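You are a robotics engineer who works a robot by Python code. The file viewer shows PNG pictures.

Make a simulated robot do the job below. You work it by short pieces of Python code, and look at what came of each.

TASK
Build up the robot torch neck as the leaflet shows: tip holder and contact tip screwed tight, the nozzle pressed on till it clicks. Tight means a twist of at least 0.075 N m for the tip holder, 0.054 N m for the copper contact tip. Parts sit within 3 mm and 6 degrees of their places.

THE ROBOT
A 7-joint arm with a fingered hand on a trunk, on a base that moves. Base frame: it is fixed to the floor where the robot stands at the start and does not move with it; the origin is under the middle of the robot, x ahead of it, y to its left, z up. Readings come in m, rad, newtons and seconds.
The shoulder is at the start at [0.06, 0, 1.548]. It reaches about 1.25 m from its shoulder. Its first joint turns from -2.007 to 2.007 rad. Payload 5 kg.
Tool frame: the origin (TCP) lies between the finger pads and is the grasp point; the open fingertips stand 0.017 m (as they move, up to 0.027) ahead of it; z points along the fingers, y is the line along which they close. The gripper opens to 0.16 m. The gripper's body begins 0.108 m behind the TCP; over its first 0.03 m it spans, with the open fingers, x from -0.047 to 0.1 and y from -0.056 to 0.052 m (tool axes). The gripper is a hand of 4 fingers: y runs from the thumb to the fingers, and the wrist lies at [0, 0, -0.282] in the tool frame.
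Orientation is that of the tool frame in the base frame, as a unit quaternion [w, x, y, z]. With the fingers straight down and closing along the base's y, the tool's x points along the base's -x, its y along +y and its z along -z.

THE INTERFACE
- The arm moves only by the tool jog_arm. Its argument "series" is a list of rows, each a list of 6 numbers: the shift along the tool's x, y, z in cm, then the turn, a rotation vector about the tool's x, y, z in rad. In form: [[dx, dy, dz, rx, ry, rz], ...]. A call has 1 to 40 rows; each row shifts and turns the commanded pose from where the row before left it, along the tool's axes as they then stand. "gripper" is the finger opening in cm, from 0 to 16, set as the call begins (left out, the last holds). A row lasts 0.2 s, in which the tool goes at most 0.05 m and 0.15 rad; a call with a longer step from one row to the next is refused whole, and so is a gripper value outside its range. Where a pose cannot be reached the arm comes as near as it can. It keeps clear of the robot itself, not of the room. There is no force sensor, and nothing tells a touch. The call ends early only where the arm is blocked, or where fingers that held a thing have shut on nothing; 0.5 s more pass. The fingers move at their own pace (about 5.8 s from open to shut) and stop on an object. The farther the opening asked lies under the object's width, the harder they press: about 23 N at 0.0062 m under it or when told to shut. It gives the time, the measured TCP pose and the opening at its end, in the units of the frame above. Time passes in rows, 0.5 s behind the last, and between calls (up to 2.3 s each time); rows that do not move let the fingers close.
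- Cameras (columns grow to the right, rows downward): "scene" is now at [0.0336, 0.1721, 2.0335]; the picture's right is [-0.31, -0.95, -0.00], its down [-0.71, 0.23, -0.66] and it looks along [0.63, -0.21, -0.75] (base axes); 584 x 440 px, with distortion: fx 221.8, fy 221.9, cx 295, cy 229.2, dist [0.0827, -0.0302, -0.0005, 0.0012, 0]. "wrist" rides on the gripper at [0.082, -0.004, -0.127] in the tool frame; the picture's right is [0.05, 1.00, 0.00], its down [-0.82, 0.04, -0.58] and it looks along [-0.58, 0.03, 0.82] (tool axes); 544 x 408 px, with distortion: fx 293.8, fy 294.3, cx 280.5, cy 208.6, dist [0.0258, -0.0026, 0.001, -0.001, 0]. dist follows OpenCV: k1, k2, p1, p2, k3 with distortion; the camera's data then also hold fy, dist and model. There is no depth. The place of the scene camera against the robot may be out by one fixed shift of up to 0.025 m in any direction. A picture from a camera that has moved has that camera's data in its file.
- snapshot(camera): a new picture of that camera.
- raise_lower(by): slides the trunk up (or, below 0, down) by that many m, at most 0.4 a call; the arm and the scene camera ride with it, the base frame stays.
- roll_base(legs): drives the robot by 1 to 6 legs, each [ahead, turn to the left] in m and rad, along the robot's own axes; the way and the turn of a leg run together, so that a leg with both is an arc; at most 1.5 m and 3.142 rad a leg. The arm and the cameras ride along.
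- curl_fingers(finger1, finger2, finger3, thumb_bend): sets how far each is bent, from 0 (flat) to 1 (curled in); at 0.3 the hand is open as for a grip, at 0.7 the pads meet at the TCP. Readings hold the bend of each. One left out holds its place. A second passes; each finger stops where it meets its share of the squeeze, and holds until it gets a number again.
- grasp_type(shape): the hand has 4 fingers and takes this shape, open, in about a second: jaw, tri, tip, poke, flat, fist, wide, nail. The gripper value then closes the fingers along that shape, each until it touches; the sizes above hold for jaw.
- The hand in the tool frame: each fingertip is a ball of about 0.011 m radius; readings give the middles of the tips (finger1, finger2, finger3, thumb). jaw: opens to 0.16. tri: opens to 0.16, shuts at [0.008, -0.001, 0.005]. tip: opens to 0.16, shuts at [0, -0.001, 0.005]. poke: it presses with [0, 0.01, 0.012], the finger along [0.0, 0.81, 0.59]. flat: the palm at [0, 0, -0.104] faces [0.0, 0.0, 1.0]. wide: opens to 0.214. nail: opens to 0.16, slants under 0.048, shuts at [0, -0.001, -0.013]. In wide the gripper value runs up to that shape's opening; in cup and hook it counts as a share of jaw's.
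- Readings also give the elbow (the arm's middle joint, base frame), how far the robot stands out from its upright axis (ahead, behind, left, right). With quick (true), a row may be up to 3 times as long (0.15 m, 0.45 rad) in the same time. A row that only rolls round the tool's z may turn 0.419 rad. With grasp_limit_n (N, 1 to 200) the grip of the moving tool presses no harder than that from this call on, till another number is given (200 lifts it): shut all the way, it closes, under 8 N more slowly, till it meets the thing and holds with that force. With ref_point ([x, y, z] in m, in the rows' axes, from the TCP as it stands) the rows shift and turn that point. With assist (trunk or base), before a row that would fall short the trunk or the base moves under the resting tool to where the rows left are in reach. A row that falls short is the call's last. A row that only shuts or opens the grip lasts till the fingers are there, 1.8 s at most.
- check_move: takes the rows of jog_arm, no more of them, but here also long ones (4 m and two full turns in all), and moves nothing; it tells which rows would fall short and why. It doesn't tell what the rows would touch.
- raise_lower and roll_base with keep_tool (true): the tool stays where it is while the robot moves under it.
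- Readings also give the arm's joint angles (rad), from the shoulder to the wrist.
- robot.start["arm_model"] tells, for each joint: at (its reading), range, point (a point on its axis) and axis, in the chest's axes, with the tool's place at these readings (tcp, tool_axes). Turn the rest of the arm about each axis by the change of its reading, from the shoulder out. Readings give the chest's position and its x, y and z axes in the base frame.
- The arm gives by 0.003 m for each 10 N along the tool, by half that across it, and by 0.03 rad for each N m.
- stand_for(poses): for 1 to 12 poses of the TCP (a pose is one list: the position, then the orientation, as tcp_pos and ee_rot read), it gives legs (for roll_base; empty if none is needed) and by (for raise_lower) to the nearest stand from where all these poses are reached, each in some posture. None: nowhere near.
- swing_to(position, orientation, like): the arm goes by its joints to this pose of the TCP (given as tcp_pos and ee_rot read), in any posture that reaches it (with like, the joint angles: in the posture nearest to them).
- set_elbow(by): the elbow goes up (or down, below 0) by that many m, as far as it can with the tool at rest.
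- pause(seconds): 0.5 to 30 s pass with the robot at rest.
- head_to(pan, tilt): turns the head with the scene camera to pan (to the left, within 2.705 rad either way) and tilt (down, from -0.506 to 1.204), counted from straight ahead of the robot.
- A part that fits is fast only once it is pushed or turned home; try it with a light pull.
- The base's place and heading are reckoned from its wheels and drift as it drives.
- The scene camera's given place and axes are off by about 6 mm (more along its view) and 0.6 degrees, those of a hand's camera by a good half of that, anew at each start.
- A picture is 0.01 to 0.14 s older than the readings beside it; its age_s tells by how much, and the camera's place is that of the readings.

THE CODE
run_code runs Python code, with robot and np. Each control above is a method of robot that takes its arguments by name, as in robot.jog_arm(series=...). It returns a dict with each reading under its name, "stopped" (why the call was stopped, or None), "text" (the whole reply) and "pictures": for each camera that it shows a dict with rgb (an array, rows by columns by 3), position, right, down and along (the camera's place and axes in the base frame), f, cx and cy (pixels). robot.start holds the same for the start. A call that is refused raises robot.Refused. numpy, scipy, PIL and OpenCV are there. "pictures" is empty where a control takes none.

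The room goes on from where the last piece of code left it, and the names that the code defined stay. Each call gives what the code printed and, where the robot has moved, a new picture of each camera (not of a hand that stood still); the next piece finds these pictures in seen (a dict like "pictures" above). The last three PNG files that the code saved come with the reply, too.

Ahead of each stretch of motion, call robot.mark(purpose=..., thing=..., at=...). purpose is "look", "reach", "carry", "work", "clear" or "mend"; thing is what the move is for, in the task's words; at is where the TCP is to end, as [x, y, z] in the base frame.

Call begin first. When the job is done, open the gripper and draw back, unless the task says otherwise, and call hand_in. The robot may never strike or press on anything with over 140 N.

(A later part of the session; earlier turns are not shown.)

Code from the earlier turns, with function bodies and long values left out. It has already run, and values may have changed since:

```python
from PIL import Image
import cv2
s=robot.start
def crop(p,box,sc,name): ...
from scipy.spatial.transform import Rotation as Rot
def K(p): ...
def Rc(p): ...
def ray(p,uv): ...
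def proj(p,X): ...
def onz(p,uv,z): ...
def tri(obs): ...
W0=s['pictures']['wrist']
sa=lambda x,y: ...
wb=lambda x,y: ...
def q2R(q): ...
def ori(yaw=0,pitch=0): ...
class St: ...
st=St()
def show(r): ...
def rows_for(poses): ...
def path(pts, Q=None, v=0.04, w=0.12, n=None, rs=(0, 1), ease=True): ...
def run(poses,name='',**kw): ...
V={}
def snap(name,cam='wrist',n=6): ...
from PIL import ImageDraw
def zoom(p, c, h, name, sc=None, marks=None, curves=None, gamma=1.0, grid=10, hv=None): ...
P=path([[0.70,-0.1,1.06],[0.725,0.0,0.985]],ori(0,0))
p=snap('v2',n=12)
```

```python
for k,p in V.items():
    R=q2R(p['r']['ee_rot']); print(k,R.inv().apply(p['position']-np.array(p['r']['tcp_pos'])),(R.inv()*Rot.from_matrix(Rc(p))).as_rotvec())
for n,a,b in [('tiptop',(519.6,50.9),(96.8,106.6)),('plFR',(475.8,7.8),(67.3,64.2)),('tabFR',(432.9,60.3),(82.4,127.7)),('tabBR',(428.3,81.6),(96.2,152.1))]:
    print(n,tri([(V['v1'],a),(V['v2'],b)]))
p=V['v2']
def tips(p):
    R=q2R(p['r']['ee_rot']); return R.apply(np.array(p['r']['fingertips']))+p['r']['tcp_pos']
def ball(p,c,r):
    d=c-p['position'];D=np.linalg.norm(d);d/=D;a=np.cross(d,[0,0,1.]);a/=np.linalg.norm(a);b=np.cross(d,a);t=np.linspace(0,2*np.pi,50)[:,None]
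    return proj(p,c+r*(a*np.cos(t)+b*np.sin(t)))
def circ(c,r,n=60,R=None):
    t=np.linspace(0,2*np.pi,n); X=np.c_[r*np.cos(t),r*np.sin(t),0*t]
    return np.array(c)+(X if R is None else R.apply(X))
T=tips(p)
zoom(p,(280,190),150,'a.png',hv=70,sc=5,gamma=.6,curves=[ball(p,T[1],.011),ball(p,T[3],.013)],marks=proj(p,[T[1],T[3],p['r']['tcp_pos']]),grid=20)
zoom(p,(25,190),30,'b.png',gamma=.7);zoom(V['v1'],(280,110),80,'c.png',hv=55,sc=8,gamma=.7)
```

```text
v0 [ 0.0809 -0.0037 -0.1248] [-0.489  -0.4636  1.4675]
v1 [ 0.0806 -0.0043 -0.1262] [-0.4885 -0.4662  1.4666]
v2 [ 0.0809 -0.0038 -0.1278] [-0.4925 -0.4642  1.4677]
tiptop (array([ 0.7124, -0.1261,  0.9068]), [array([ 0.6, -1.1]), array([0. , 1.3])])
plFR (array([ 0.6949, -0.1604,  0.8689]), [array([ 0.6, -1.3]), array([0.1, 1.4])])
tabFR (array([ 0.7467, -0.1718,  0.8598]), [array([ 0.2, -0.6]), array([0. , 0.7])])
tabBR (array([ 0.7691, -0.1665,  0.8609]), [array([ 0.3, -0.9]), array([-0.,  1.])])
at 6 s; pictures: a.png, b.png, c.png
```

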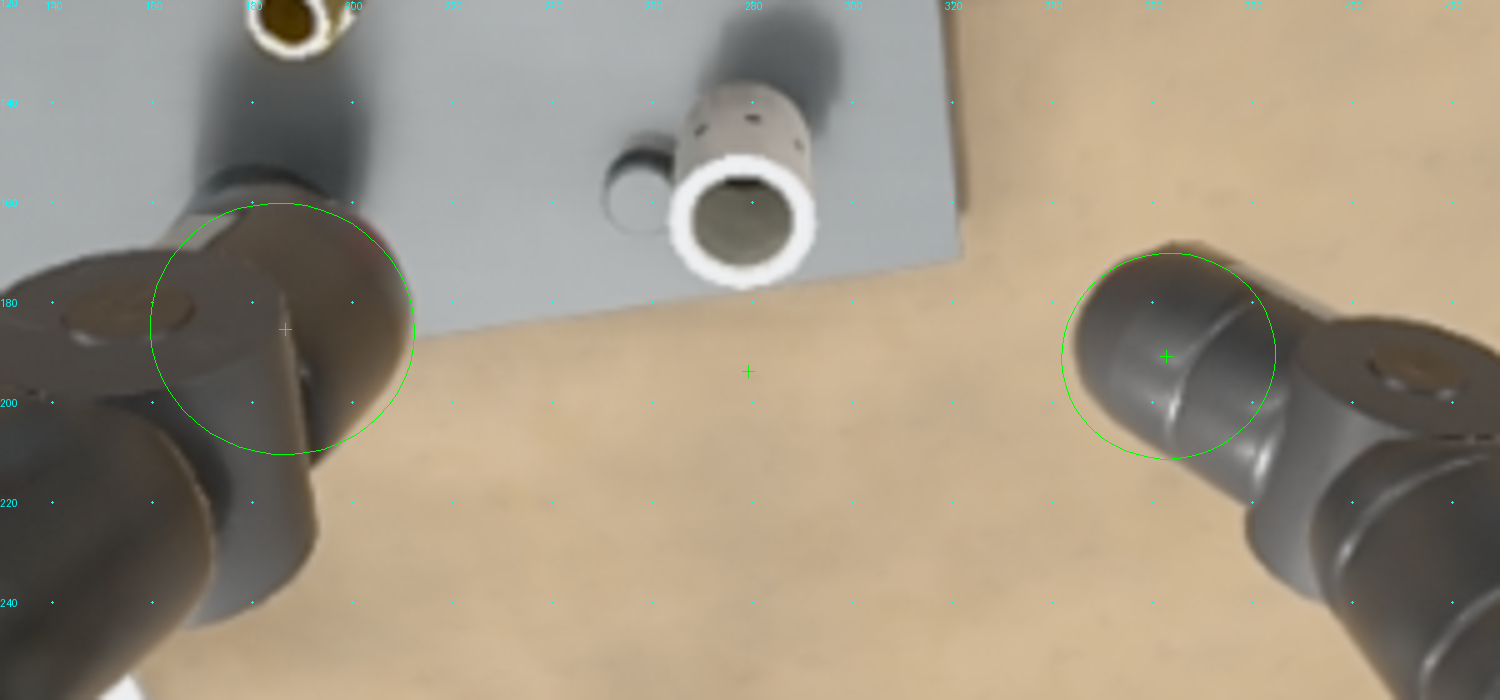

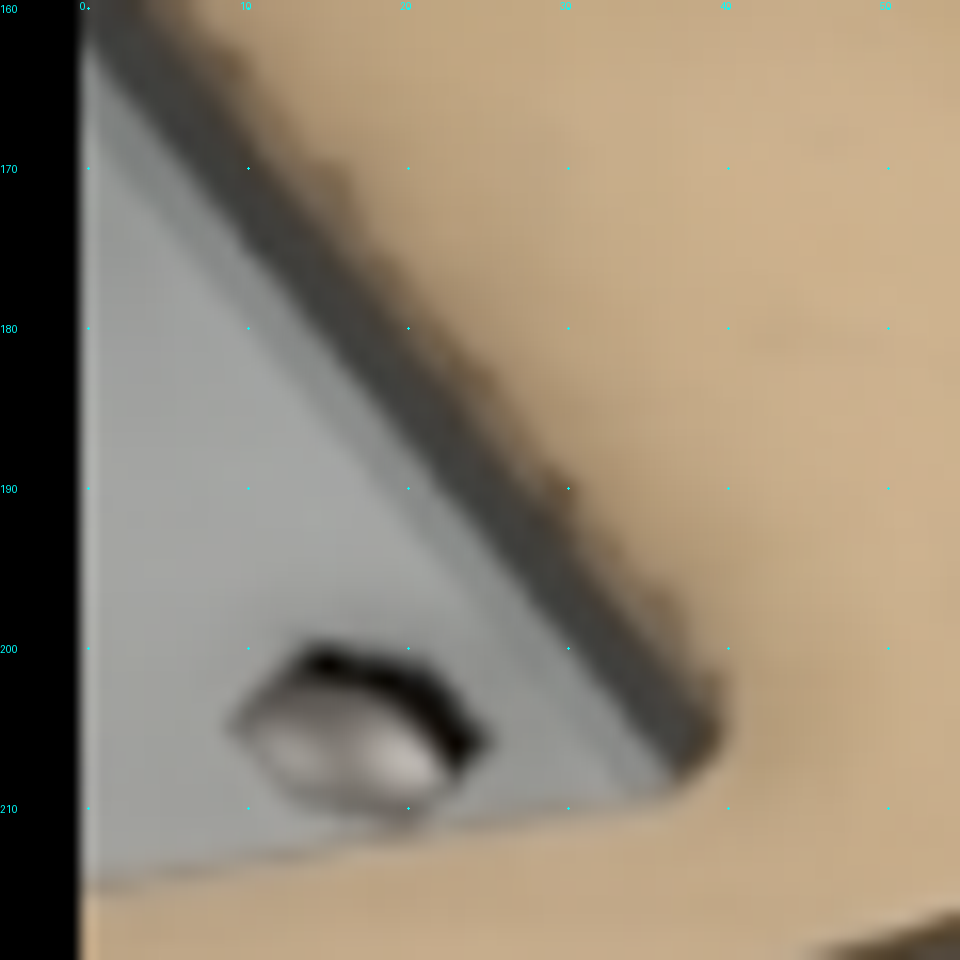

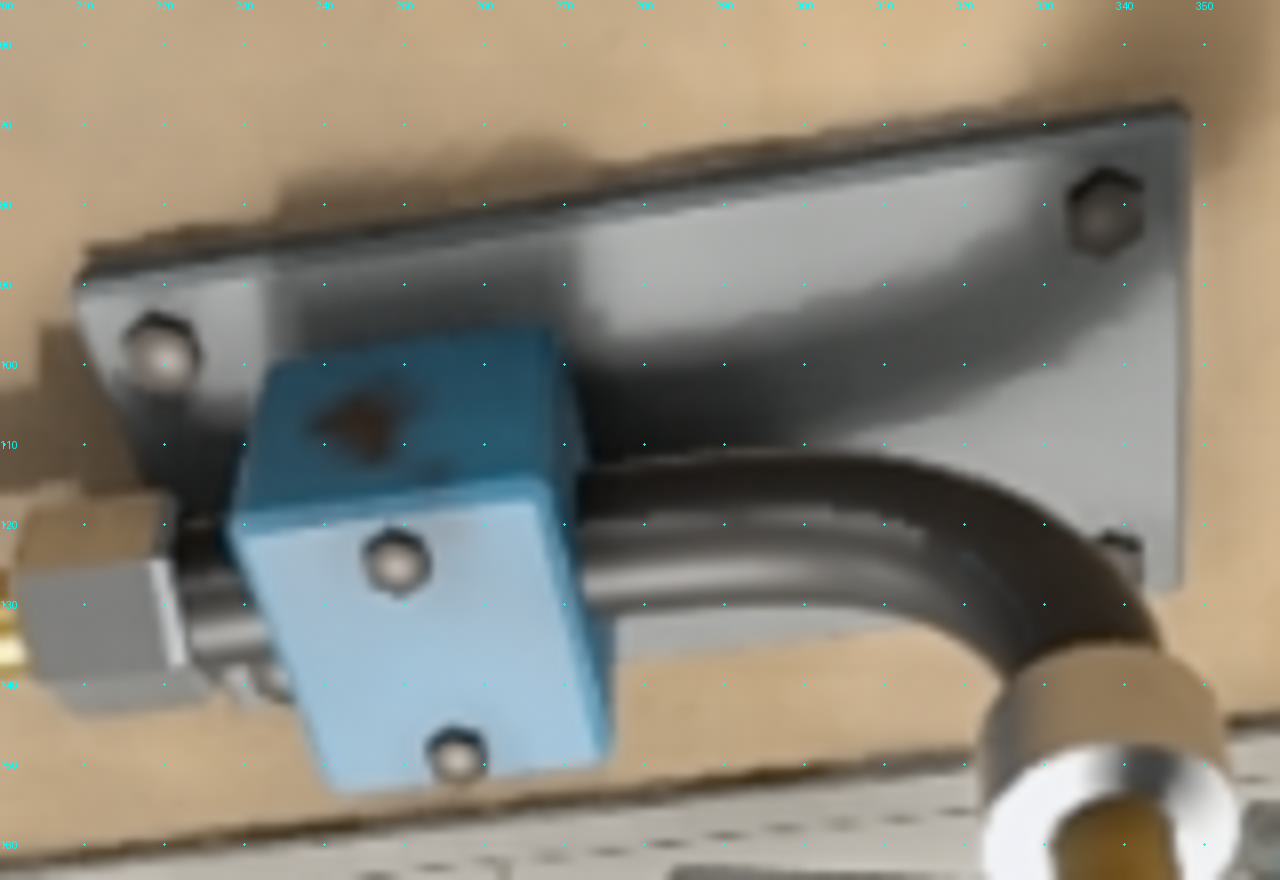

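```python
from scipy.optimize import least_squares
from scipy.ndimage import map_coordinates, gaussian_filter
HE0=(np.array([0.0812,-0.004,-0.127]),Rot.from_rotvec([-0.490,-0.4647,1.4673]))
HE=list(HE0); DP={}
def toolpose(k,d=None):
    p=V[k]; t=np.array(p['r']['tcp_pos']); R=q2R(p['r']['ee_rot'])
    d=DP.get(k,np.zeros(6)) if d is None else d
    return t+d[:3],Rot.from_rotvec(d[3:])*R
def cam(k,he=None,d=None):
    he=he or HE; t,R=toolpose(k,d); p=dict(V[k]); M=(R*he[1]).as_matrix()
    p['position']=t+R.apply(he[0]); p['right'],p['down'],p['along']=M.T; return p
def edges(p,uv,nrm,w=2.5,minG=6,sign=0):
    ts=np.arange(-w-.5,w+.5+1e-6,.25); out=[];idx=[]
    im=p['f32']; P=uv[:,None,:]+ts[None,:,None]*nrm[:,None,:]
    S=np.stack([map_coordinates(im[...,c],[P[...,1],P[...,0]],order=3,mode='nearest') for c in range(3)],-1)
    D=S[:,4:]-S[:,:-4]; tt=ts[2:-2]
    G=np.linalg.norm(D,axis=2)/np.sqrt(3) if sign==0 else sign*(D@np.array([.3,.59,.11]))
    for i,g in enumerate(G):
        j=g.argmax()
        if j==0 or j==len(g)-1 or g[j]<minG or not(2<uv[i,0]<541 and 2<uv[i,1]<405): continue
        o=.5*(g[j-1]-g[j+1])/(g[j-1]-2*g[j]+g[j+1]); out.append(uv[i]+(tt[j]+o*.25)*nrm[i]); idx.append(i)
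    return np.array(out).reshape(-1,2),np.array(idx,int)
def rays(p,uv):
    n=cv2.undistortPoints(np.array(uv,float).reshape(-1,1,2),K(p),np.array(p['dist'],float))[:,0]
    return np.c_[n,np.ones(len(n))]@Rc(p).T
def onzs(p,uv,z):
    d=rays(p,uv); return p['position']+d*((z-p['position'][2])/d[:,2])[:,None]
def fitcirc(p,uv,z,r,arc=(0,360),w=3,sign=0,fixr=False):
    c=onz(p,uv,z)
    for it in range(4):
        t=np.radians(np.linspace(*arc,60,endpoint=False)); U=np.c_[np.cos(t),np.sin(t),0*t]
        a=proj(p,c+r*U); tg=proj(p,c+r*U+1e-5*np.c_[-U[:,1],U[:,0],0*t])-a; n=np.c_[tg[:,1],-tg[:,0]]; n/=np.linalg.norm(n,axis=1)[:,None]
        n*=np.sign(((a-proj(p,c))*n).sum(1))[:,None]
        e,_=edges(p,a,n,w if it<2 else 1.5,sign=sign); X=onzs(p,e,z)
        f=least_squares(lambda x:(np.linalg.norm(X[:,:2]*1e3-x[:2],axis=1)-(r*1e3 if fixr else x[2])),np.r_[c[:2],r]*1e3,loss='soft_l1',f_scale=.1)
        c=np.r_[f.x[:2]/1e3,z]; r=r if fixr else f.x[2]/1e3
    return dict(c=c,r=round(r,5),uv=proj(p,c)[0],rms=round(float(np.std(f.fun)),3),n=len(e))
def fitline(p,a,b,w=2.5,lo=.1,hi=.9):
    a,b=np.array(a,float),np.array(b,float); t=np.linspace(lo,hi,40)[:,None]; uv=a+(b-a)*t
    n=np.array([b[1]-a[1],a[0]-b[0]]);n/=np.linalg.norm(n)
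    e,_=edges(p,uv,np.tile(n,(40,1)),w,minG=3); d=rays(p,e); d/=np.linalg.norm(d,axis=1)[:,None]; W=np.ones(len(d))
    for i in range(6):
        l=np.linalg.svd(d*W[:,None])[2][-1]; W=1/np.sqrt(1+(d@l*294/.2)**2)
    return l
def corner(p,c,a,b,**kw):
    d=np.cross(fitline(p,c,a,**kw),fitline(p,c,b,**kw)); d*=np.sign(d@p['along']); return proj(p,p['position']+d)[0]
OBS={}
def add(n,k,uv): OBS.setdefault(n,{})[k]=np.array(uv,float)
p=cam('v2')
for n,uv,z,r,sg in [('ringO',(280.8,87),.8785,.0165,0),('ringI',(280.8,88),.8785,.0088,1),('difO',(278,163.7),.900,.0112,-1),('difI',(278,164),.900,.008,1),('holO',(187.3,123.2),.897,.0058,-1),('holI',(187.3,123.2),.897,.004,1)]:
    f=fitcirc(p,uv,z,r,sign=sg,w=2); print(n,f); add(n,'v2',f['uv'])
add('tiptop','v1',(519.6,50.9));add('tiptop','v2',(96.8,106.6))
add('plFR','v2',corner(p,(67.3,64.2),(140,50.4),(88,104)));add('plFL','v2',corner(p,(307,19),(250,29.7),(314,86)));add('plBL','v2',corner(p,(321.8,171.3),(316.8,119),(220,186)))
add('tabFR','v2',corner(p,(82.4,127.7),(99,125),(96.2,152.1),lo=.2,hi=.8));add('tabBR','v2',corner(p,(96.2,152.1),(82.4,127.7),(112.7,150),lo=.2,hi=.8))
add('tabFL','v2',corner(p,(341,84.2),(315,88.8),(342,113),lo=.2,hi=.8));add('tabBL','v2',corner(p,(342,113),(341,84.2),(317,117),lo=.2,hi=.8))
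add('boltBL','v2',(16.3,206));add('jigBL','v2',(36.8,210))
p=cam('v1')
add('plFR','v1',corner(p,(475.8,7.8),(505,2.5),(440.5,119.3),w=2));add('plBR','v1',corner(p,(440.5,119.3),(475.8,7.8),(488,113.3),w=2))
add('tabFR','v1',corner(p,(432.9,60.3),(455,57.2),(428.3,81.6),lo=.2,hi=.8));add('tabBR','v1',corner(p,(428.3,81.6),(432.9,60.3),(448,79),lo=.2,hi=.8))
add('jigBL','v1',(347,128));add('stud','v1',(341.4,182.2));add('stud','v0',(368,351));add('collar','v0',(363.8,334.4))
f=fitcirc(p,(338.4,159.3),.955,.016,w=2);print(f);add('collar','v1',f['uv'])
add('boltFL','v1',(337.6,81.7));add('boltFR','v1',(219.7,99));add('scrF','v1',(249,125.2));add('scrB','v1',(256.4,149.4))
print(OBS)
zoom(V['v0'],(345,300),75,'a.png',hv=35,sc=10,gamma=.7)
```

```text
ringO {'c': array([ 0.6981, -0.0017,  0.8785]), 'r': np.float64(0.01602), 'uv': array([280.7866,  88.2503]), 'rms': 0.08, 'n': 60}
ringI {'c': array([ 0.6979, -0.0018,  0.8785]), 'r': np.float64(0.00869), 'uv': array([280.7231,  87.9086]), 'rms': 0.114, 'n': 60}
difO {'c': array([ 0.7504, -0.0011,  0.9   ]), 'r': np.float64(0.01162), 'uv': array([277.9894, 164.191 ]), 'rms': 0.13, 'n': 60}
difI {'c': array([ 0.7501, -0.0012,  0.9   ]), 'r': np.float64(0.00815), 'uv': array([277.9668, 163.8885]), 'rms': 0.094, 'n': 60}
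holO {'c': array([ 0.7222, -0.0698,  0.897 ]), 'r': np.float64(0.00588), 'uv': array([187.1511, 123.2774]), 'rms': 0.179, 'n': 59}
holI {'c': array([ 0.7221, -0.0699,  0.897 ]), 'r': np.float64(0.00436), 'uv': array([186.9587, 123.1084]), 'rms': 0.108, 'n': 60}
{'c': array([ 0.8039, -0.2682,  0.955 ]), 'r': np.float64(0.01631), 'uv': array([338.235 , 159.4723]), 'rms': 0.472, 'n': 54}
{'ringO': {'v2': array([280.7866,  88.2503])}, 'ringI': {'v2': array([280.7231,  87.9086])}, 'difO': {'v2': array([277.9894, 164.191 ])}, 'difI': {'v2': array([277.9668, 163.8885])}, 'holO': {'v2': array([187.1511, 123.2774])}, 'holI': {'v2': array([186.9587, 123.1084])}, 'tiptop': {'v1': array([519.6,  50.9]), 'v2': array([ 96.8, 106.6])}, 'plFR': {'v2': array([66.4527, 64.168 ]), 'v1': array([476.4513,   7.934 ])}, 'plFL': {'v2': array([307.863 ,  18.9483])}, 'plBL': {'v2': array([321.5142, 171.1901])}, 'tabFR': {'v2': array([ 82.4789, 127.589 ]), 'v1': array([433.3613,  60.9524])}, 'tabBR': {'v2': array([ 96.484 , 151.8466]), 'v1': array([428.3593,  81.2272])}, 'tabFL': {'v2': array([340.4137,  84.2479])}, 'tabBL': {'v2': array([341.7224, 112.8143])}, 'boltBL': {'v2': array([ 16.3, 206. ])}, 'jigBL': {'v2': array([ 36.8, 210. ]), 'v1': array([347., 128.])}, 'plBR': {'v1': array([440.2963, 119.7378])}, 'stud': {'v1': array([341.4, 182.2]), 'v0': array([368., 351.])}, 'collar': {'v0': array([363.8, 334.4]), 'v1': array([338.235 , 159.4723])}, 'boltFL': {'v1': array([337.6,  81.7])}, 'boltFR': {'v1': array([219.7,  99. ])}, 'scrF': {'v1': array([249. , 125.2])}, 'scrB': {'v1': array([256.4, 149.4])}}
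at 6 s; pictures: a.png
```

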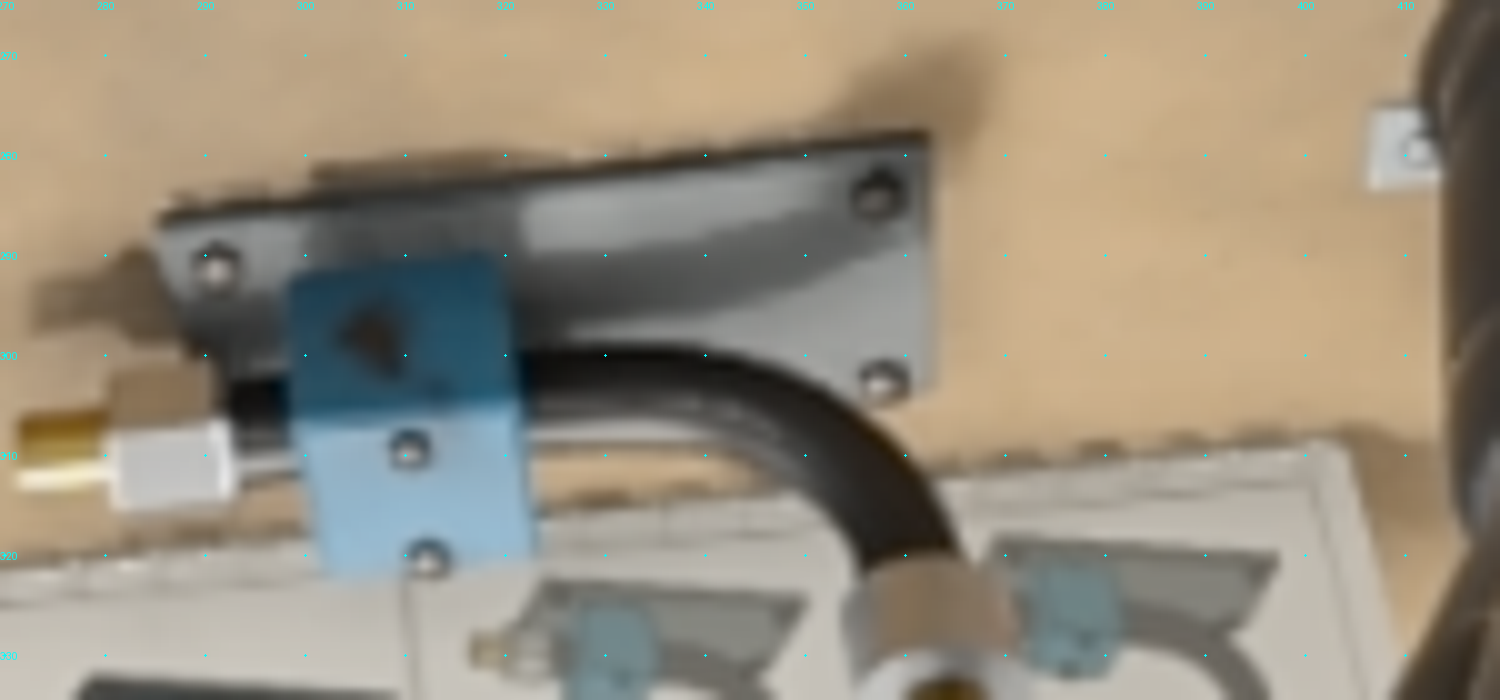

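```python
for n,uv in [('boltFL',(357,284.5)),('boltFR',(291,291.6)),('boltBL',(357.8,303.3)),('scrF',(310.3,309.8)),('scrB',(312.2,320.9)),('tabFR',(406.6,275.4)),('tabBR',(406.1,283.5))]: add(n,'v0',uv)
SIG={'boltFL':.5,'boltFR':.5,'boltBL':.6,'scrF':.4,'scrB':.4,'jigBL':.8}
TOOLOBS=[(np.array([0,0.0455,0.006]),np.array([363.5,189.5]),1.5),(np.array([0,-0.048,0.004]),np.array([186.8,184]),1.5)]
VERT=[('stud','collar')]; SAMEZ=[('plFR','plFL'),('plFR','plBL'),('plFR','plBR'),('tabFR','tabBR'),('tabFR','tabFL'),('tabFR','tabBL')]
PT={}
KW=K(W0);DW=np.array(W0['dist'])
def pj(Y):
    x=Y[...,0]/Y[...,2];y=Y[...,1]/Y[...,2];r2=x*x+y*y;k=1+DW[0]*r2+DW[1]*r2*r2
    return np.stack([KW[0,0]*(x*k+2*DW[2]*x*y+DW[3]*(r2+2*x*x))+KW[0,2],KW[1,1]*(y*k+DW[2]*(r2+2*y*y)+2*DW[3]*x*y)+KW[1,2]],-1)
def BA(verbose=True,only=None):
    names=[n for n in OBS if len(OBS[n])>1]; views=sorted({k for n in names for k in OBS[n]})
    X0=np.array([tri([(cam(k),uv) for k,uv in OBS[n].items()])[0] for n in names])
    ii=np.array([(i,views.index(k)) for i,n in enumerate(names) for k in OBS[n]]); UV=np.array([uv for n in names for uv in OBS[n].values()]); sg=np.array([SIG.get(n,.25) for n in names for k in OBS[n]])
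    t0=np.array([V[k]['r']['tcp_pos'] for k in views]); Rv=Rot.concatenate([q2R(V[k]['r']['ee_rot']) for k in views]); nv=len(views); ix={n:i for i,n in enumerate(names)}
    def unpack(x):
        x=x*1e-3; return (HE0[0]+x[:3],Rot.from_rotvec(x[3:6])*HE0[1]),x[6:6+6*nv].reshape(-1,6),X0+x[6+6*nv:].reshape(-1,3)
    def res(x):
        he,d,X=unpack(x); R=Rot.from_rotvec(d[:,3:])*Rv; C=t0+d[:,:3]+R.apply(he[0]); M=(R*he[1]).as_matrix()
        Y=np.einsum('ni,nij->nj',X[ii[:,0]]-C[ii[:,1]],M[ii[:,1]])
        o=[((pj(Y)-UV)/sg[:,None]).ravel(),x[:3]/3,x[3:6]/6,(d[:,:3]/.0004).ravel(),(d[:,3:]/.002).ravel()]
        for P,uv,s_ in TOOLOBS: o.append((pj(he[1].inv().apply(P-he[0]))-uv)/s_)
        for a,b in VERT:
            if a in ix and b in ix: o.append((X[ix[a],:2]-X[ix[b],:2])/.0001)
        for a,b in SAMEZ:
            if a in ix and b in ix: o.append([(X[ix[a],2]-X[ix[b],2])/.0002])
        return np.concatenate(o)
    f=least_squares(res,np.zeros(6+6*nv+3*len(names)),loss='soft_l1',f_scale=2)
    he,d,X=unpack(f.x); HE[:]=he; sd=np.sqrt(np.diag(np.linalg.inv(f.jac.T@f.jac)))
    for k,dd in zip(views,d): DP[k]=dd
    e=(f.fun[:2*len(UV)].reshape(-1,2)*sg[:,None])
    print('HE',f.x[:6].round(2),'sd',sd[:6].round(2),'rms px',e.std().round(3))
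    for i,n in enumerate(names):
        PT[n]=X[i]
        if (verbose and only is None and n[0]!='_') or (only and n in only): print(n,X[i],sd[6+6*nv+3*i:][:3].round(2),'maxres',np.abs(e[ii[:,0]==i]).max().round(2))
    if verbose:
        for k in (views if only is None else views[-3:]): print(k,(DP[k]*1e3).round(1))
BA()
P=path([[0.700,-0.002,0.965],[0.698,-0.002,0.925]],ori(0,0),v=.025)
run(P,'ring near',gripper=5.2)
p=snap('v3',n=10); crop(p,(0,0,544,408),2.5,'a.png')
```

```text
HE [-0.85  0.33 -1.84 -0.05 -0.3  -3.37] sd [0.92 0.72 1.31 3.23 3.35 1.99] rms px 0.111
tiptop [ 0.7118 -0.125   0.9095] [1.2  0.92 1.42] maxres 0.04
plFR [ 0.6942 -0.1594  0.8725] [1.28 1.02 1.43] maxres 0.05
tabFR [ 0.7461 -0.1702  0.8632] [1.34 1.03 1.44] maxres 0.35
tabBR [ 0.7684 -0.1651  0.8632] [1.37 1.02 1.45] maxres 0.2
boltBL [ 0.8278 -0.2545  0.8715] [1.76 1.43 1.79] maxres 0.12
jigBL [ 0.8348 -0.2412  0.8668] [1.78 1.34 1.85] maxres 0.36
stud [ 0.7992 -0.2691  0.992 ] [2.21 0.99 2.15] maxres 0.13
collar [ 0.7992 -0.2691  0.9616] [2.21 0.99 2.37] maxres 0.15
boltFL [ 0.7709 -0.2671  0.8695] [2.37 1.35 3.2 ] maxres 0.21
boltFR [ 0.8004 -0.4002  0.8698] [2.58 1.21 3.05] maxres 0.09
scrF [ 0.8041 -0.3628  0.9096] [2.4  1.02 2.65] maxres 0.02
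scrB [ 0.8377 -0.3552  0.9113] [2.88 1.05 2.9 ] maxres 0.06
v0 [ 0.   0.   0.   1.  -0.1 -0.2]
v1 [-0.  -0.1 -0.  -1.2  0.5  0.2]
v2 [-0.   0.1  0.  -0.  -0.3  0.1]
t 7.7 tcp [0.6978, -0.0009, 0.9244] q [0.0, -0.001, 1.0, -0.001] w 0.0512 stopped None
  tips [[0.0301, 0.1227, -0.013], [0.0001, 0.0358, 0.0058], [-0.0297, 0.1232, -0.0131], [0.0002, -0.0378, 0.0036]] 
  j [0.017, 1.288, 0.021, 1.625, -0.098, 0.229, -1.489]
  err mm [-0.2  1.1 -0.6] rot [-0.002  0.     0.002]
at 8 s; pictures: scene, wrist, a.png
```

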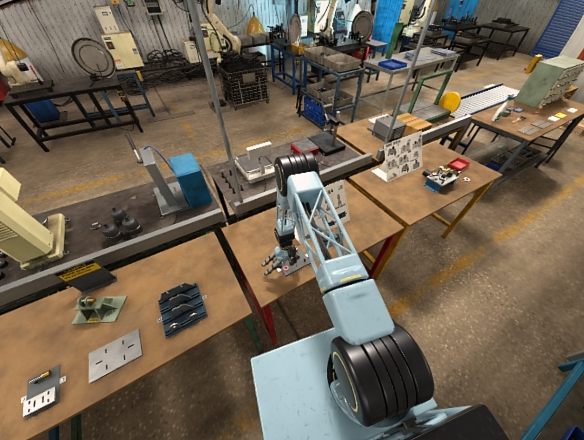

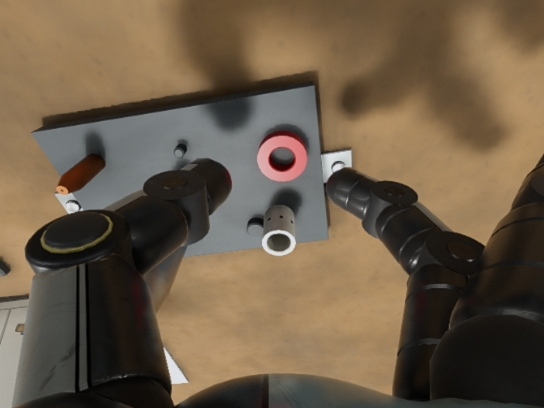

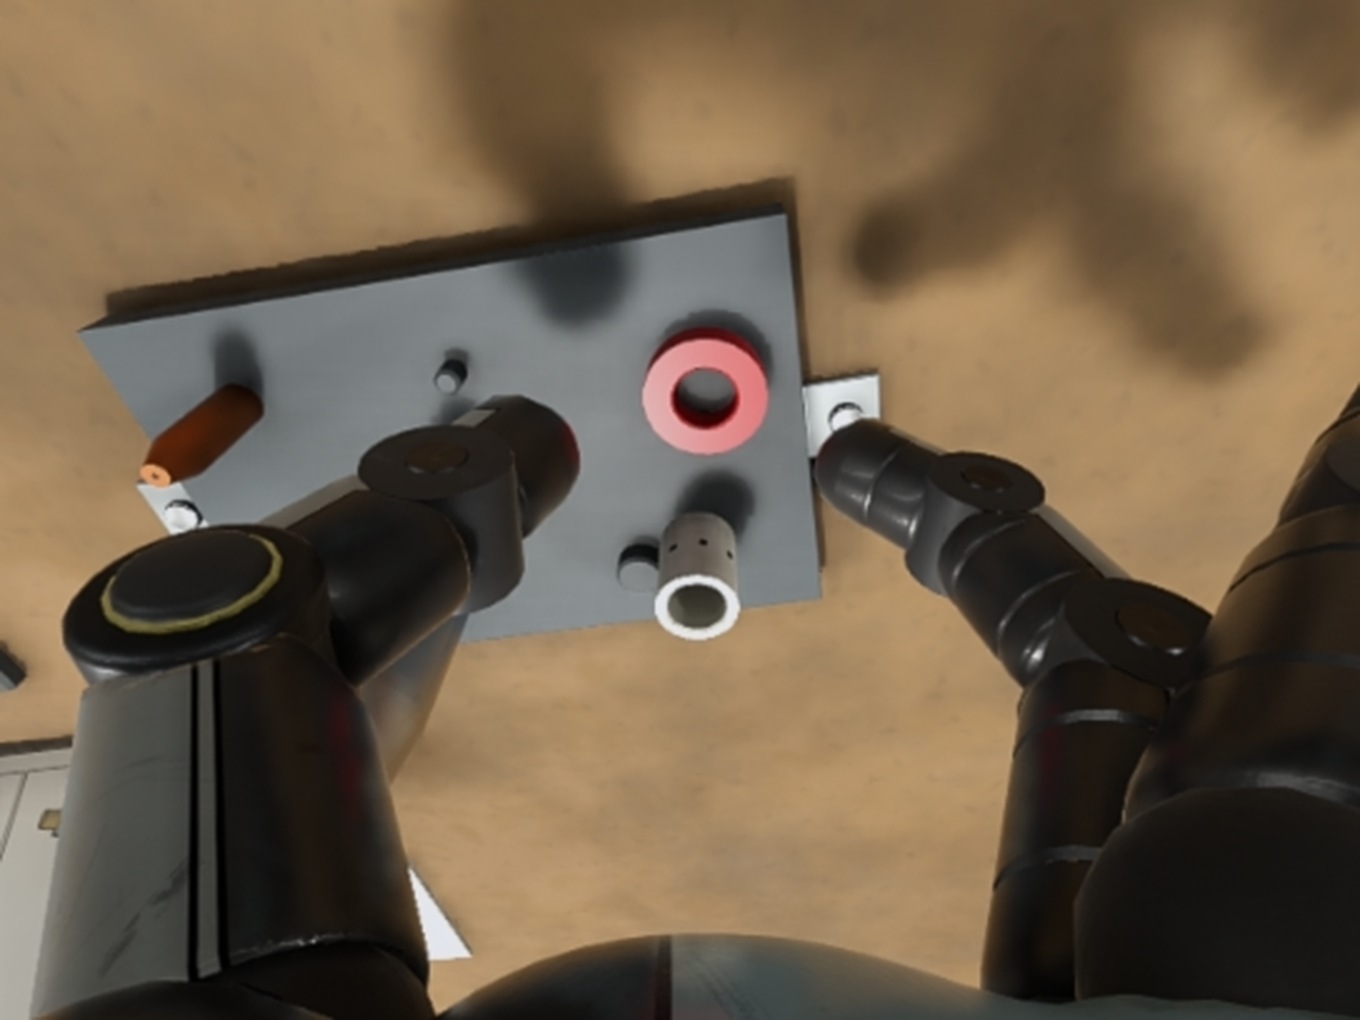

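```python
p=cam('v3')
cv=[]
for n,uv,z,r,sg in [('ringO',(281.8,157.8),.882,.016,0),('ringI',(281.8,158.3),.882,.0087,1),('difO',(278.6,242.5),.903,.0115,-1),('difI',(278.6,242.5),.903,.008,1)]:
    f=fitcirc(p,uv,z,r,sign=sg,w=2); print(n,f); add(n,'v3',f['uv']); cv.append(proj(p,circ(f['c'],f['r'])))
def blob(p,uv,h=2,dark=True):
    g=p['f32'].mean(2); u,v=int(round(uv[0])),int(round(uv[1])); 
    a=g[v-h:v+h+1,u-h:u+h+1]; j=np.unravel_index(a.argmin() if dark else a.argmax(),a.shape); v+=j[0]-h;u+=j[1]-h
    o=lambda a,b,c:.5*(a-c)/(a-2*b+c)
    return np.array([u+o(*g[v,u-1:u+2]),v+o(*g[v-1:v+2,u])])
for k,uv in [('v1',(519.6,50.9)),('v2',(96.8,106.6)),('v3',(61.5,189.5))]:
    b=blob(V[k],uv,1);print(b);add('tiptop',k,b)
add('plFR','v3',corner(p,(31.3,132),(110,118.8),(56,170),w=1.5));add('plFL','v3',corner(p,(314,85),(260,94),(321,150),w=1.5));add('plBL','v3',corner(p,(328,238.5),(324.8,200),(190,255.5),w=1.5))
add('tabFL','v3',corner(p,(351,149),(323,153),(352,168),lo=.2,hi=.8))
BA()
zoom(p,(285,170),90,'a.png',gamma=.7,sc=6,curves=cv,marks=[OBS[n]['v3'] for n in OBS if 'v3' in OBS[n]])
```

```text
ringO {'c': array([0.6996, 0.0007, 0.882 ]), 'r': np.float64(0.01592), 'uv': array([281.6615, 159.2629]), 'rms': 0.093, 'n': 60}
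ringI {'c': array([0.6995, 0.0006, 0.882 ]), 'r': np.float64(0.00867), 'uv': array([281.5883, 159.0631]), 'rms': 0.144, 'n': 60}
difO {'c': array([0.7517, 0.0015, 0.903 ]), 'r': np.float64(0.01157), 'uv': array([278.3115, 242.8448]), 'rms': 0.123, 'n': 60}
difI {'c': array([0.7512, 0.0014, 0.903 ]), 'r': np.float64(0.00808), 'uv': array([278.2973, 242.205 ]), 'rms': 0.079, 'n': 60}
[519.8673  51.1311]
[ 96.9875 106.7716]
[ 61.5287 190.1928]
HE [-0.99  0.19 -1.71 -1.58  0.08 -2.59] sd [0.9  0.69 1.28 2.78 2.98 1.97] rms px 0.099
ringO [ 0.6996 -0.0002  0.8807] [1.09 0.76 1.78] maxres 0.0
ringI [ 0.6993 -0.0002  0.8812] [1.08 0.76 1.78] maxres 0.0
difO [0.752  0.0005 0.9018] [1.21 0.76 1.64] maxres 0.03
difI [0.7522 0.0005 0.9009] [1.21 0.76 1.64] maxres 0.04
tiptop [ 0.7124 -0.1239  0.9094] [1.11 0.85 1.36] maxres 0.06
plFR [ 0.6947 -0.1584  0.8721] [1.16 0.93 1.38] maxres 0.12
plFL [0.6558 0.016  0.8721] [0.99 0.8  1.4 ] maxres 0.02
plBL [0.7721 0.0419 0.8721] [1.13 0.85 1.4 ] maxres 0.23
tabFR [ 0.7467 -0.1693  0.8627] [1.24 0.94 1.41] maxres 0.32
tabBR [ 0.769  -0.1643  0.8627] [1.27 0.93 1.41] maxres 0.22
tabFL [0.6982 0.0477 0.8627] [0.99 0.86 1.42] maxres 0.1
boltBL [ 0.8284 -0.2538  0.8708] [1.68 1.37 1.76] maxres 0.17
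jigBL [ 0.8354 -0.2406  0.8661] [1.69 1.27 1.82] maxres 0.31
stud [ 0.7998 -0.2687  0.9916] [2.2  0.96 2.12] maxres 0.13
collar [ 0.7998 -0.2687  0.9611] [2.2  0.96 2.33] maxres 0.15
boltFL [ 0.7713 -0.2665  0.8689] [2.33 1.28 3.2 ] maxres 0.21
boltFR [ 0.8007 -0.3998  0.8691] [2.54 1.14 3.03] maxres 0.07
scrF [ 0.8045 -0.3625  0.909 ] [2.38 0.96 2.63] maxres 0.0
scrB [ 0.8382 -0.3548  0.9107] [2.86 0.99 2.87] maxres 0.04
v0 [0.  0.1 0.  1.2 0.1 0.3]
v1 [-0.  -0.  -0.  -0.9  0.2  0.1]
v2 [ 0.4  0.7  0.3  1.3 -1.9  0. ]
v3 [-0.4 -0.9 -0.3 -1.7  1.6 -0.3]
at 8 s; pictures: a.png
```

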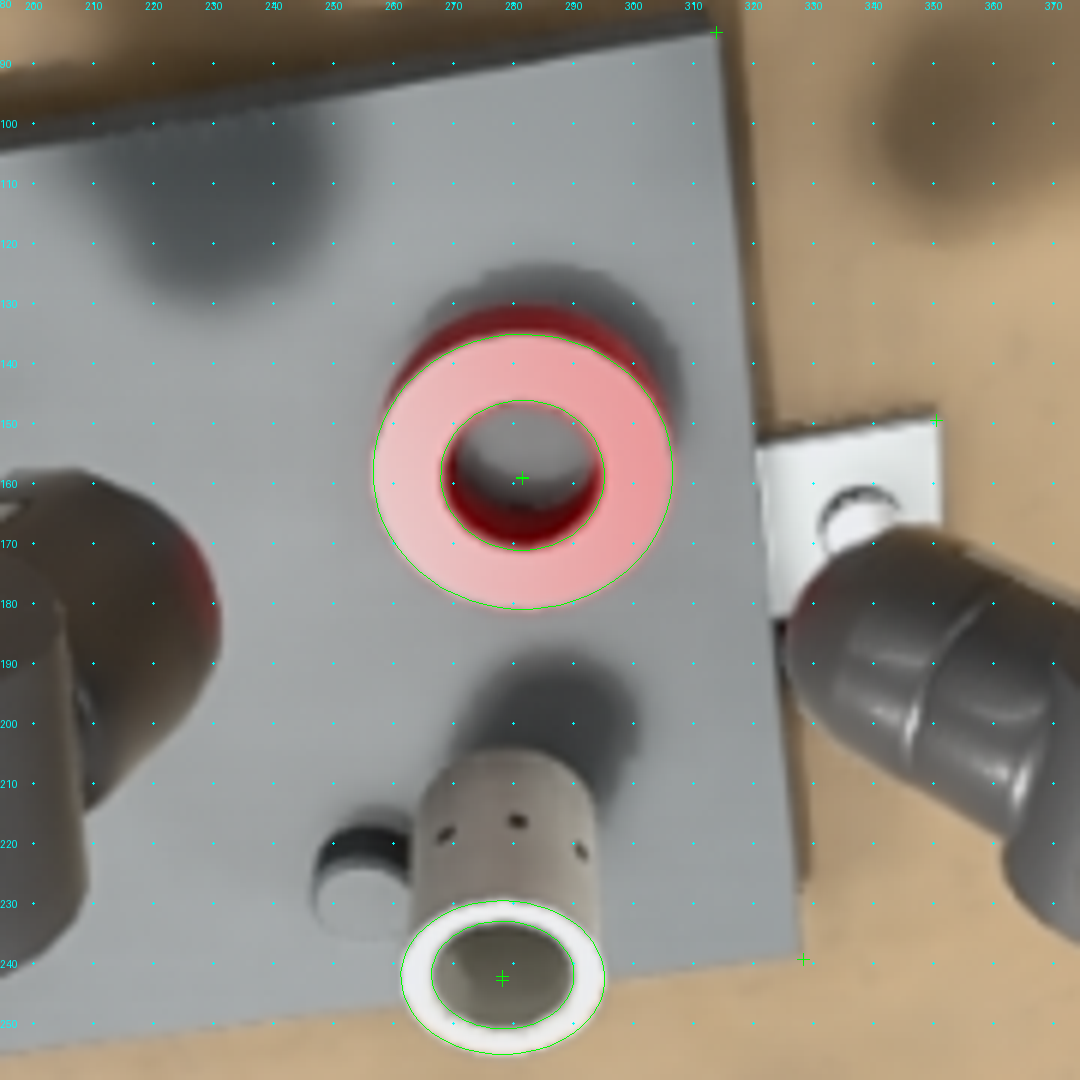

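```python
AM=s['arm_model']
def FK(r):
    q=np.array(r['joint angles'])-AM['at']; P=np.array(AM['tcp']); R=Rot.from_matrix(np.array(AM['tool_axes']).T)
    for i in range(6,-1,-1):
        a=np.array(AM['axis'][i]);Q=Rot.from_rotvec(a/np.linalg.norm(a)*q[i]);P=Q.apply(P-AM['point'][i])+AM['point'][i];R=Q*R
    return P,R
for k,p in V.items():
    P,R=FK(p['r']); print(k,'FK-cmd',(P+[0,0,1.5482]-p['cmd'][0])*1e3,(R*p['cmd'][1].inv()).as_rotvec()*1e3,'chest',p['r']['chest position'],'meas',(np.array(p['r']['tcp_pos'])-p['cmd'][0])*1e3, 'cam',(p['position']-p['cmd'][0]-p['cmd'][1].apply(HE0[0]))*1e3,(Rot.from_matrix(Rc(p))*(p['cmd'][1]*HE0[1]).inv()).as_rotvec()*1e3)
p=cam('v3'); f=fitcirc(p,OBS['ringO']['v3'],.8805,.016);print(f)
def zfit(p,c,r,z0,arc,w=2.5,sign=0):
    z=z0
    for it in range(3):
        t=np.radians(np.linspace(*arc,30)); U=np.c_[np.cos(t),np.sin(t),0*t]; C=np.r_[c[:2],z]
        a=proj(p,C+r*U); tg=proj(p,C+r*U+1e-5*np.c_[-U[:,1],U[:,0],0*t])-a; n=np.c_[tg[:,1],-tg[:,0]]; n/=np.linalg.norm(n,axis=1)[:,None]; n*=np.sign(((a-proj(p,C))*n).sum(1))[:,None]
        e,_=edges(p,a,n,w,sign=sign)
        z=least_squares(lambda x:1e3*(np.linalg.norm(onzs(p,e,x[0]/1e3)[:,:2]-c[:2],axis=1)-r),[z*1e3],loss='soft_l1',f_scale=.1).x[0]/1e3
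    return z
print(zfit(p,f['c'],.016,.872,(140,220),sign=1))
f=fitcirc(p,OBS['difO']['v3'],.9018,.0115,sign=-1);print(f,zfit(p,f['c'],.0113,.872,(140,220),sign=-1))
```

```text
v0 FK-cmd [-0.4132  0.0345  0.1682] [-0.7593 -0.1914 -2.6616] chest [0.0006, 0.0006, 1.5482] meas [0. 0. 0.] cam [ 0.1  0.5 -2.4] [-1.9855 -0.5991  0.0818]
v1 FK-cmd [-0.1672  0.3137 -0.8329] [-2.6352  6.1157 -6.3961] chest [0.0008, 0.0007, 1.5482] meas [0.8 0.3 0.1] cam [2.0721 0.6    0.0649] [-3.247   4.5478 -4.8181]
v2 FK-cmd [0.4891 0.0774 0.0556] [-2.169  -0.8197  0.3395] chest [0.0004, 0.0005, 1.5481] meas [ 0.4 -0.6 -0.2] cam [ 0.5 -0.3  0.4] [ 0.0597 -3.17    1.9565]
v3 FK-cmd [0.0994 1.3375 0.512 ] [-2.1846 -0.7726  2.3435] chest [0.0007, 0.001, 1.5481] meas [-0.2  1.1 -0.6] cam [-1.   1.9 -0.3] [-4.3942 -2.3424  0.7015]
{'c': array([ 0.6997, -0.0002,  0.8805]), 'r': np.float64(0.01601), 'uv': array([281.6642, 159.2589]), 'rms': 0.094, 'n': 60}
0.8721954724940696
{'c': array([0.752 , 0.0005, 0.9018]), 'r': np.float64(0.01161), 'uv': array([278.311 , 242.8439]), 'rms': 0.122, 'n': 60} 0.8716273757983964
at 8 s; pictures: none, as the robot has not moved
```

```python
P=path([[0.700,-0.0003,0.91],[0.700,-0.0003,0.8897]],v=.015)
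run(P,'ring down',gripper=4.4)
p=snap('v4',n=8); zoom(p,(280,200),110,'a.png',gamma=.7,sc=5,grid=20)
```

```text
t 8.8 tcp [0.6998, -0.0008, 0.8905] q [0.0, 0.0, 1.0, -0.002] w 0.0435 stopped None
  tips [[0.0304, 0.1243, -0.0149], [0.0, 0.0325, 0.006], [-0.03, 0.1252, -0.0156], [-0.0001, -0.0348, 0.0039]] 
  j [0.012, 1.356, 0.017, 1.566, -0.103, 0.222, -1.478]
  err mm [-0.2 -0.5  0.8] rot [-0.004  0.     0.   ]
at 9 s; pictures: scene, wrist, a.png
```

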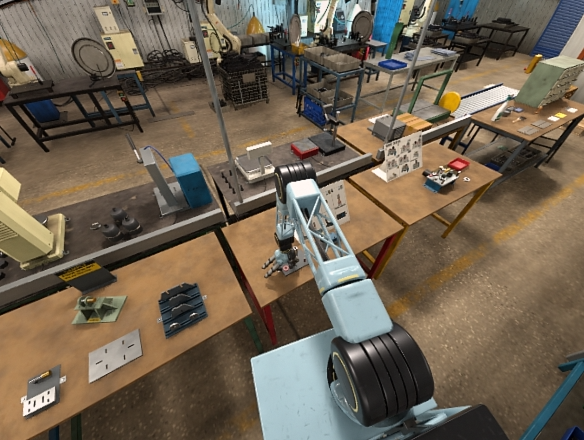

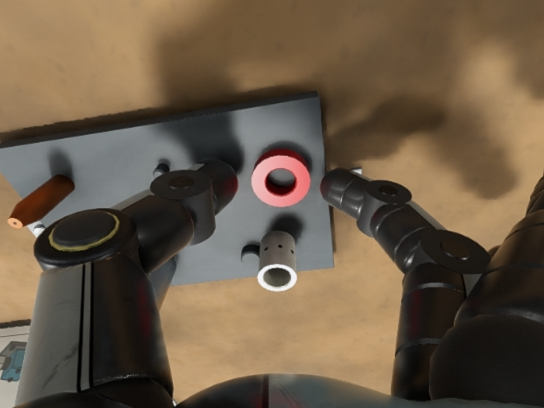

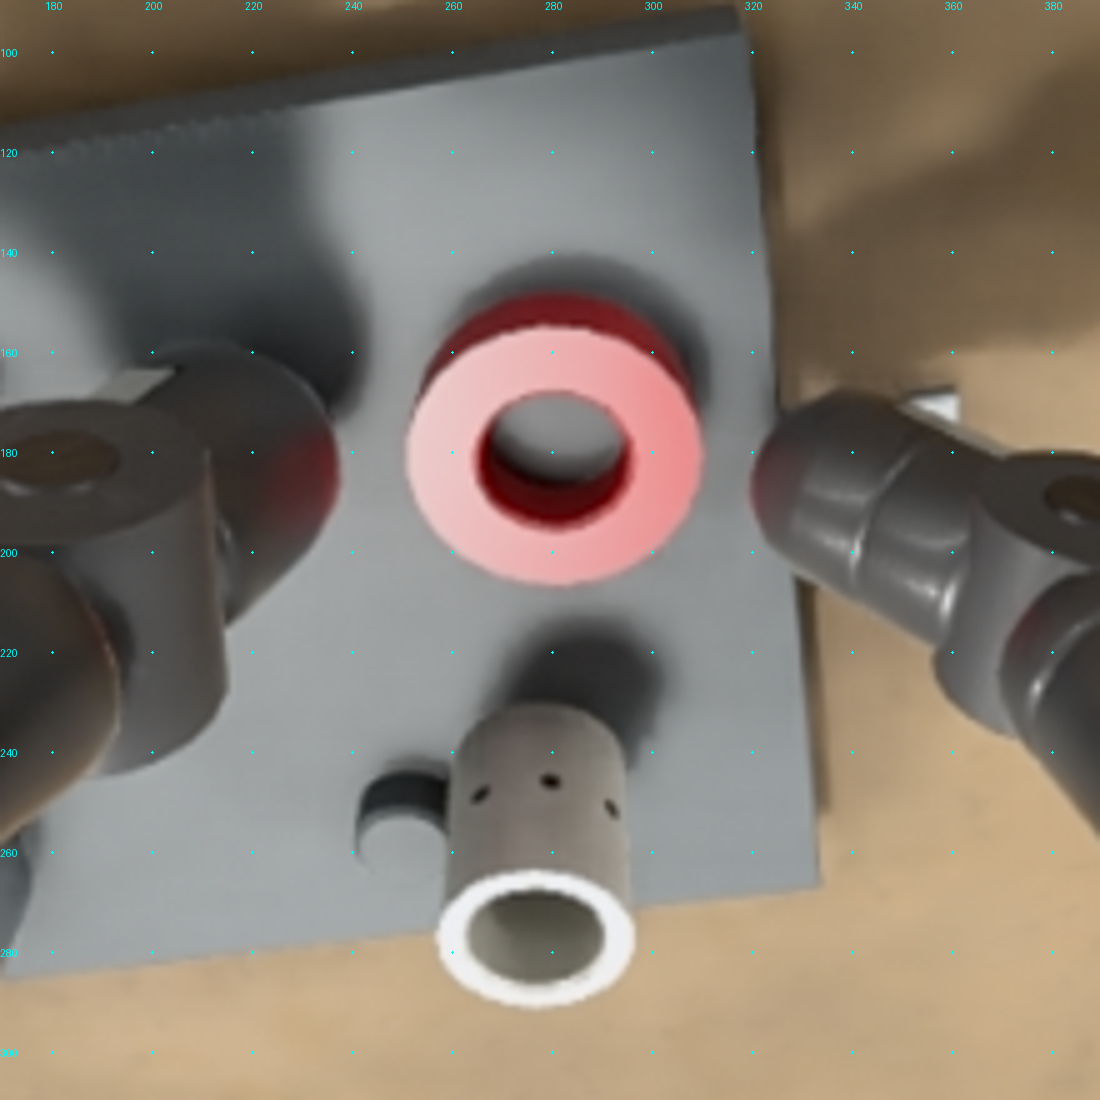

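```python
def track(k,circs=(),corners=(),blobs=()):
    p=cam(k)
    for n,r,sg in circs:
        f=fitcirc(p,proj(p,PT[n])[0],PT[n][2],r,sign=sg,w=2.5); print(n,f); add(n,k,f['uv'])
    for n,a,fa,b,fb in corners:
        c=PT[n]; uv=proj(p,[c,c+(PT[a]-c)*fa,c+(PT[b]-c)*fb]); u=corner(p,*uv,w=2.5); print(n,u,u-uv[0]); add(n,k,u)
    for n in blobs:
        uv=proj(p,PT[n])[0]; u=blob(p,uv,2); print(n,u,u-uv); add(n,k,u)
PT['plBR']=PT['plBL']+PT['plFR']-PT['plFL']
track('v4',[('ringO',.016,0),('ringI',.0087,1),('difO',.0116,-1),('difI',.0081,1)],[('plFL','plFR',.2,'plBL',.3),('plBL','plFL',.15,'plBR',.4)],['tiptop'])
for n,a,b,c in [('dh1',(269.7,145.4),(268.7,218.3),(265.4,248.2)),('dh2',(280,143.2),(280.7,216.2),(279.5,245.7)),('dh3',(289.2,148.4),(291.2,221.1),(291.8,251))]:
    for k,uv in zip(['v2','v3','v4'],[a,b,c]): add(n,k,blob(V[k],uv,1))
BA()
def rd(k):
    p=V[k];P,R=FK(p['r']); print(k,'FK',((P+[0,0,1.5482]-p['cmd'][0])*1e3).round(1),((R*p['cmd'][1].inv()).as_rotvec()*1e3).round(1),'meas',((np.array(p['r']['tcp_pos'])-p['cmd'][0])*1e3).round(1),((q2R(p['r']['ee_rot'])*p['cmd'][1].inv()).as_rotvec()*1e3).round(1),'BA',((toolpose(k)[0]-p['cmd'][0])*1e3).round(1),((toolpose(k)[1]*p['cmd'][1].inv()).as_rotvec()*1e3).round(1),p['r']['chest position'])
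for k in V: rd(k)
```

```text
ringO {'c': array([ 0.6995, -0.0001,  0.8807]), 'r': np.float64(0.01592), 'uv': array([280.4004, 182.1498]), 'rms': 0.06, 'n': 60}
ringI {'c': array([ 0.6992, -0.0001,  0.8812]), 'r': np.float64(0.00874), 'uv': array([280.4376, 182.087 ]), 'rms': 0.161, 'n': 59}
difO {'c': array([0.7516, 0.0006, 0.9018]), 'r': np.float64(0.01153), 'uv': array([276.6928, 277.765 ]), 'rms': 0.092, 'n': 60}
difI {'c': array([0.7519, 0.0006, 0.9009]), 'r': np.float64(0.00814), 'uv': array([276.6353, 276.9653]), 'rms': 0.1, 'n': 60}
plFL [318.8546  95.775 ] [0.0996 0.1295]
plBL [334.0545 267.107 ] [ 0.2492 -0.522 ]
tiptop [ 14.6224 222.9742] [ 1.781  -0.9958]
HE [-0.84  0.38 -1.65 -0.11 -0.92 -2.75] sd [0.9  0.66 1.26 2.38 2.69 1.95] rms px 0.108
ringO [ 0.6997 -0.0001  0.8805] [1.   0.64 1.54] maxres 0.08
ringI [ 0.6993 -0.0001  0.8811] [1.   0.64 1.54] maxres 0.04
difO [0.7522 0.0006 0.9015] [1.08 0.65 1.43] maxres 0.04
difI [0.7523 0.0006 0.9008] [1.08 0.65 1.44] maxres 0.07
tiptop [ 0.7126 -0.1241  0.9089] [1.05 0.75 1.31] maxres 0.12
plFR [ 0.695  -0.1587  0.8716] [1.1  0.82 1.34] maxres 0.08
plFL [0.656  0.0161 0.8716] [0.92 0.67 1.35] maxres 0.08
plBL [0.7724 0.0421 0.8716] [1.04 0.7  1.35] maxres 0.4
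tabFR [ 0.7471 -0.1696  0.8622] [1.17 0.83 1.36] maxres 0.3
tabBR [ 0.7694 -0.1645  0.8623] [1.19 0.83 1.37] maxres 0.23
tabFL [0.6984 0.0478 0.8622] [0.93 0.71 1.37] maxres 0.1
boltBL [ 0.8289 -0.2541  0.8706] [1.61 1.31 1.72] maxres 0.14
jigBL [ 0.836  -0.2409  0.8659] [1.63 1.2  1.78] maxres 0.38
stud [ 0.7999 -0.2689  0.9916] [2.2  0.92 2.09] maxres 0.13
collar [ 0.7999 -0.2689  0.9611] [2.2  0.92 2.3 ] maxres 0.15
boltFL [ 0.7716 -0.2668  0.8689] [2.31 1.22 3.19] maxres 0.21
boltFR [ 0.8009 -0.4002  0.8693] [2.52 1.08 3.01] maxres 0.07
scrF [ 0.8047 -0.3628  0.9092] [2.36 0.91 2.61] maxres 0.0
scrB [ 0.8384 -0.3551  0.9109] [2.85 0.94 2.85] maxres 0.04
dh1 [ 0.7441 -0.0068  0.8854] [1.09 0.65 1.49] maxres 0.34
dh2 [0.7406 0.0016 0.8867] [1.07 0.65 1.49] maxres 0.04
dh3 [0.7447 0.0093 0.8866] [1.09 0.65 1.5 ] maxres 0.23
v0 [ 0.   0.1 -0.   1.   0.3  0.3]
v1 [-0.  -0.  -0.  -1.1  0.1  0.2]
v2 [ 0.4  1.   0.2  1.7 -1.9  0.2]
v3 [-0.3 -0.8 -0.5 -0.7  1.3 -0.4]
v4 [-0.1 -0.1  0.3 -1.1  0.1 -0.2]
v0 FK [-0.4  0.   0.2] [-0.8 -0.2 -2.7] meas [0. 0. 0.] [-2. -2.  0.] BA [ 0.   0.1 -0. ] [-1.  -1.7  0.3] [0.0006, 0.0006, 1.5482]
v1 FK [-0.2  0.3 -0.8] [-2.6  6.1 -6.4] meas [0.8 0.3 0.1] [-1.3  4.6 -4.3] BA [0.8 0.3 0.1] [-2.4  4.7 -4.1] [0.0008, 0.0007, 1.5482]
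v2 FK [0.5 0.1 0.1] [-2.2 -0.8  0.3] meas [ 0.4 -0.6 -0.2] [-2. -2.  2.] BA [0.8 0.4 0. ] [-0.3 -3.9  2.2] [0.0004, 0.0005, 1.5481]
v3 FK [0.1 1.3 0.5] [-2.2 -0.8  2.3] meas [-0.2  1.1 -0.6] [-2.  0.  2.] BA [-0.5  0.3 -1.1] [-2.7  1.3  1.6] [0.0007, 0.001, 1.5481]
v4 FK [-0.9 -0.4  0.9] [-6.2  1.2 -0.8] meas [-0.2 -0.5  0.8] [-4.  0.  0.] BA [-0.3 -0.6  1.1] [-5.1  0.1 -0.2] [0.0001, 0.001, 1.5483]
at 9 s; pictures: none, as the robot has not moved
```

```python
def hold(n): return [(st.p.copy(),st.R)]*n
p1=st.p+[0,0,-0.001]
r=run([(p1,st.R),(p1,st.R),(p1,st.R)],'ring close',gripper=0,grasp_limit_n=8)
p=snap('v5',n=6); zoom(p,(280,200),110,'a.png',gamma=.7,sc=5,grid=20)
```

```text
t 9.8 tcp [0.7001, -0.0021, 0.8905] q [0.002, 0.0, 1.0, -0.005] w 0.036 stopped None
  tips [[0.0304, 0.1243, -0.0149], [0.0002, 0.0304, 0.0053], [-0.03, 0.1252, -0.0156], [0.0, -0.0282, 0.0041]] 
  j [0.009, 1.356, 0.012, 1.566, -0.103, 0.22, -1.475]
  err mm [ 0.1 -1.8  1.8] rot [-0.01  -0.004  0.   ]
at 10 s; pictures: scene, wrist, a.png
```

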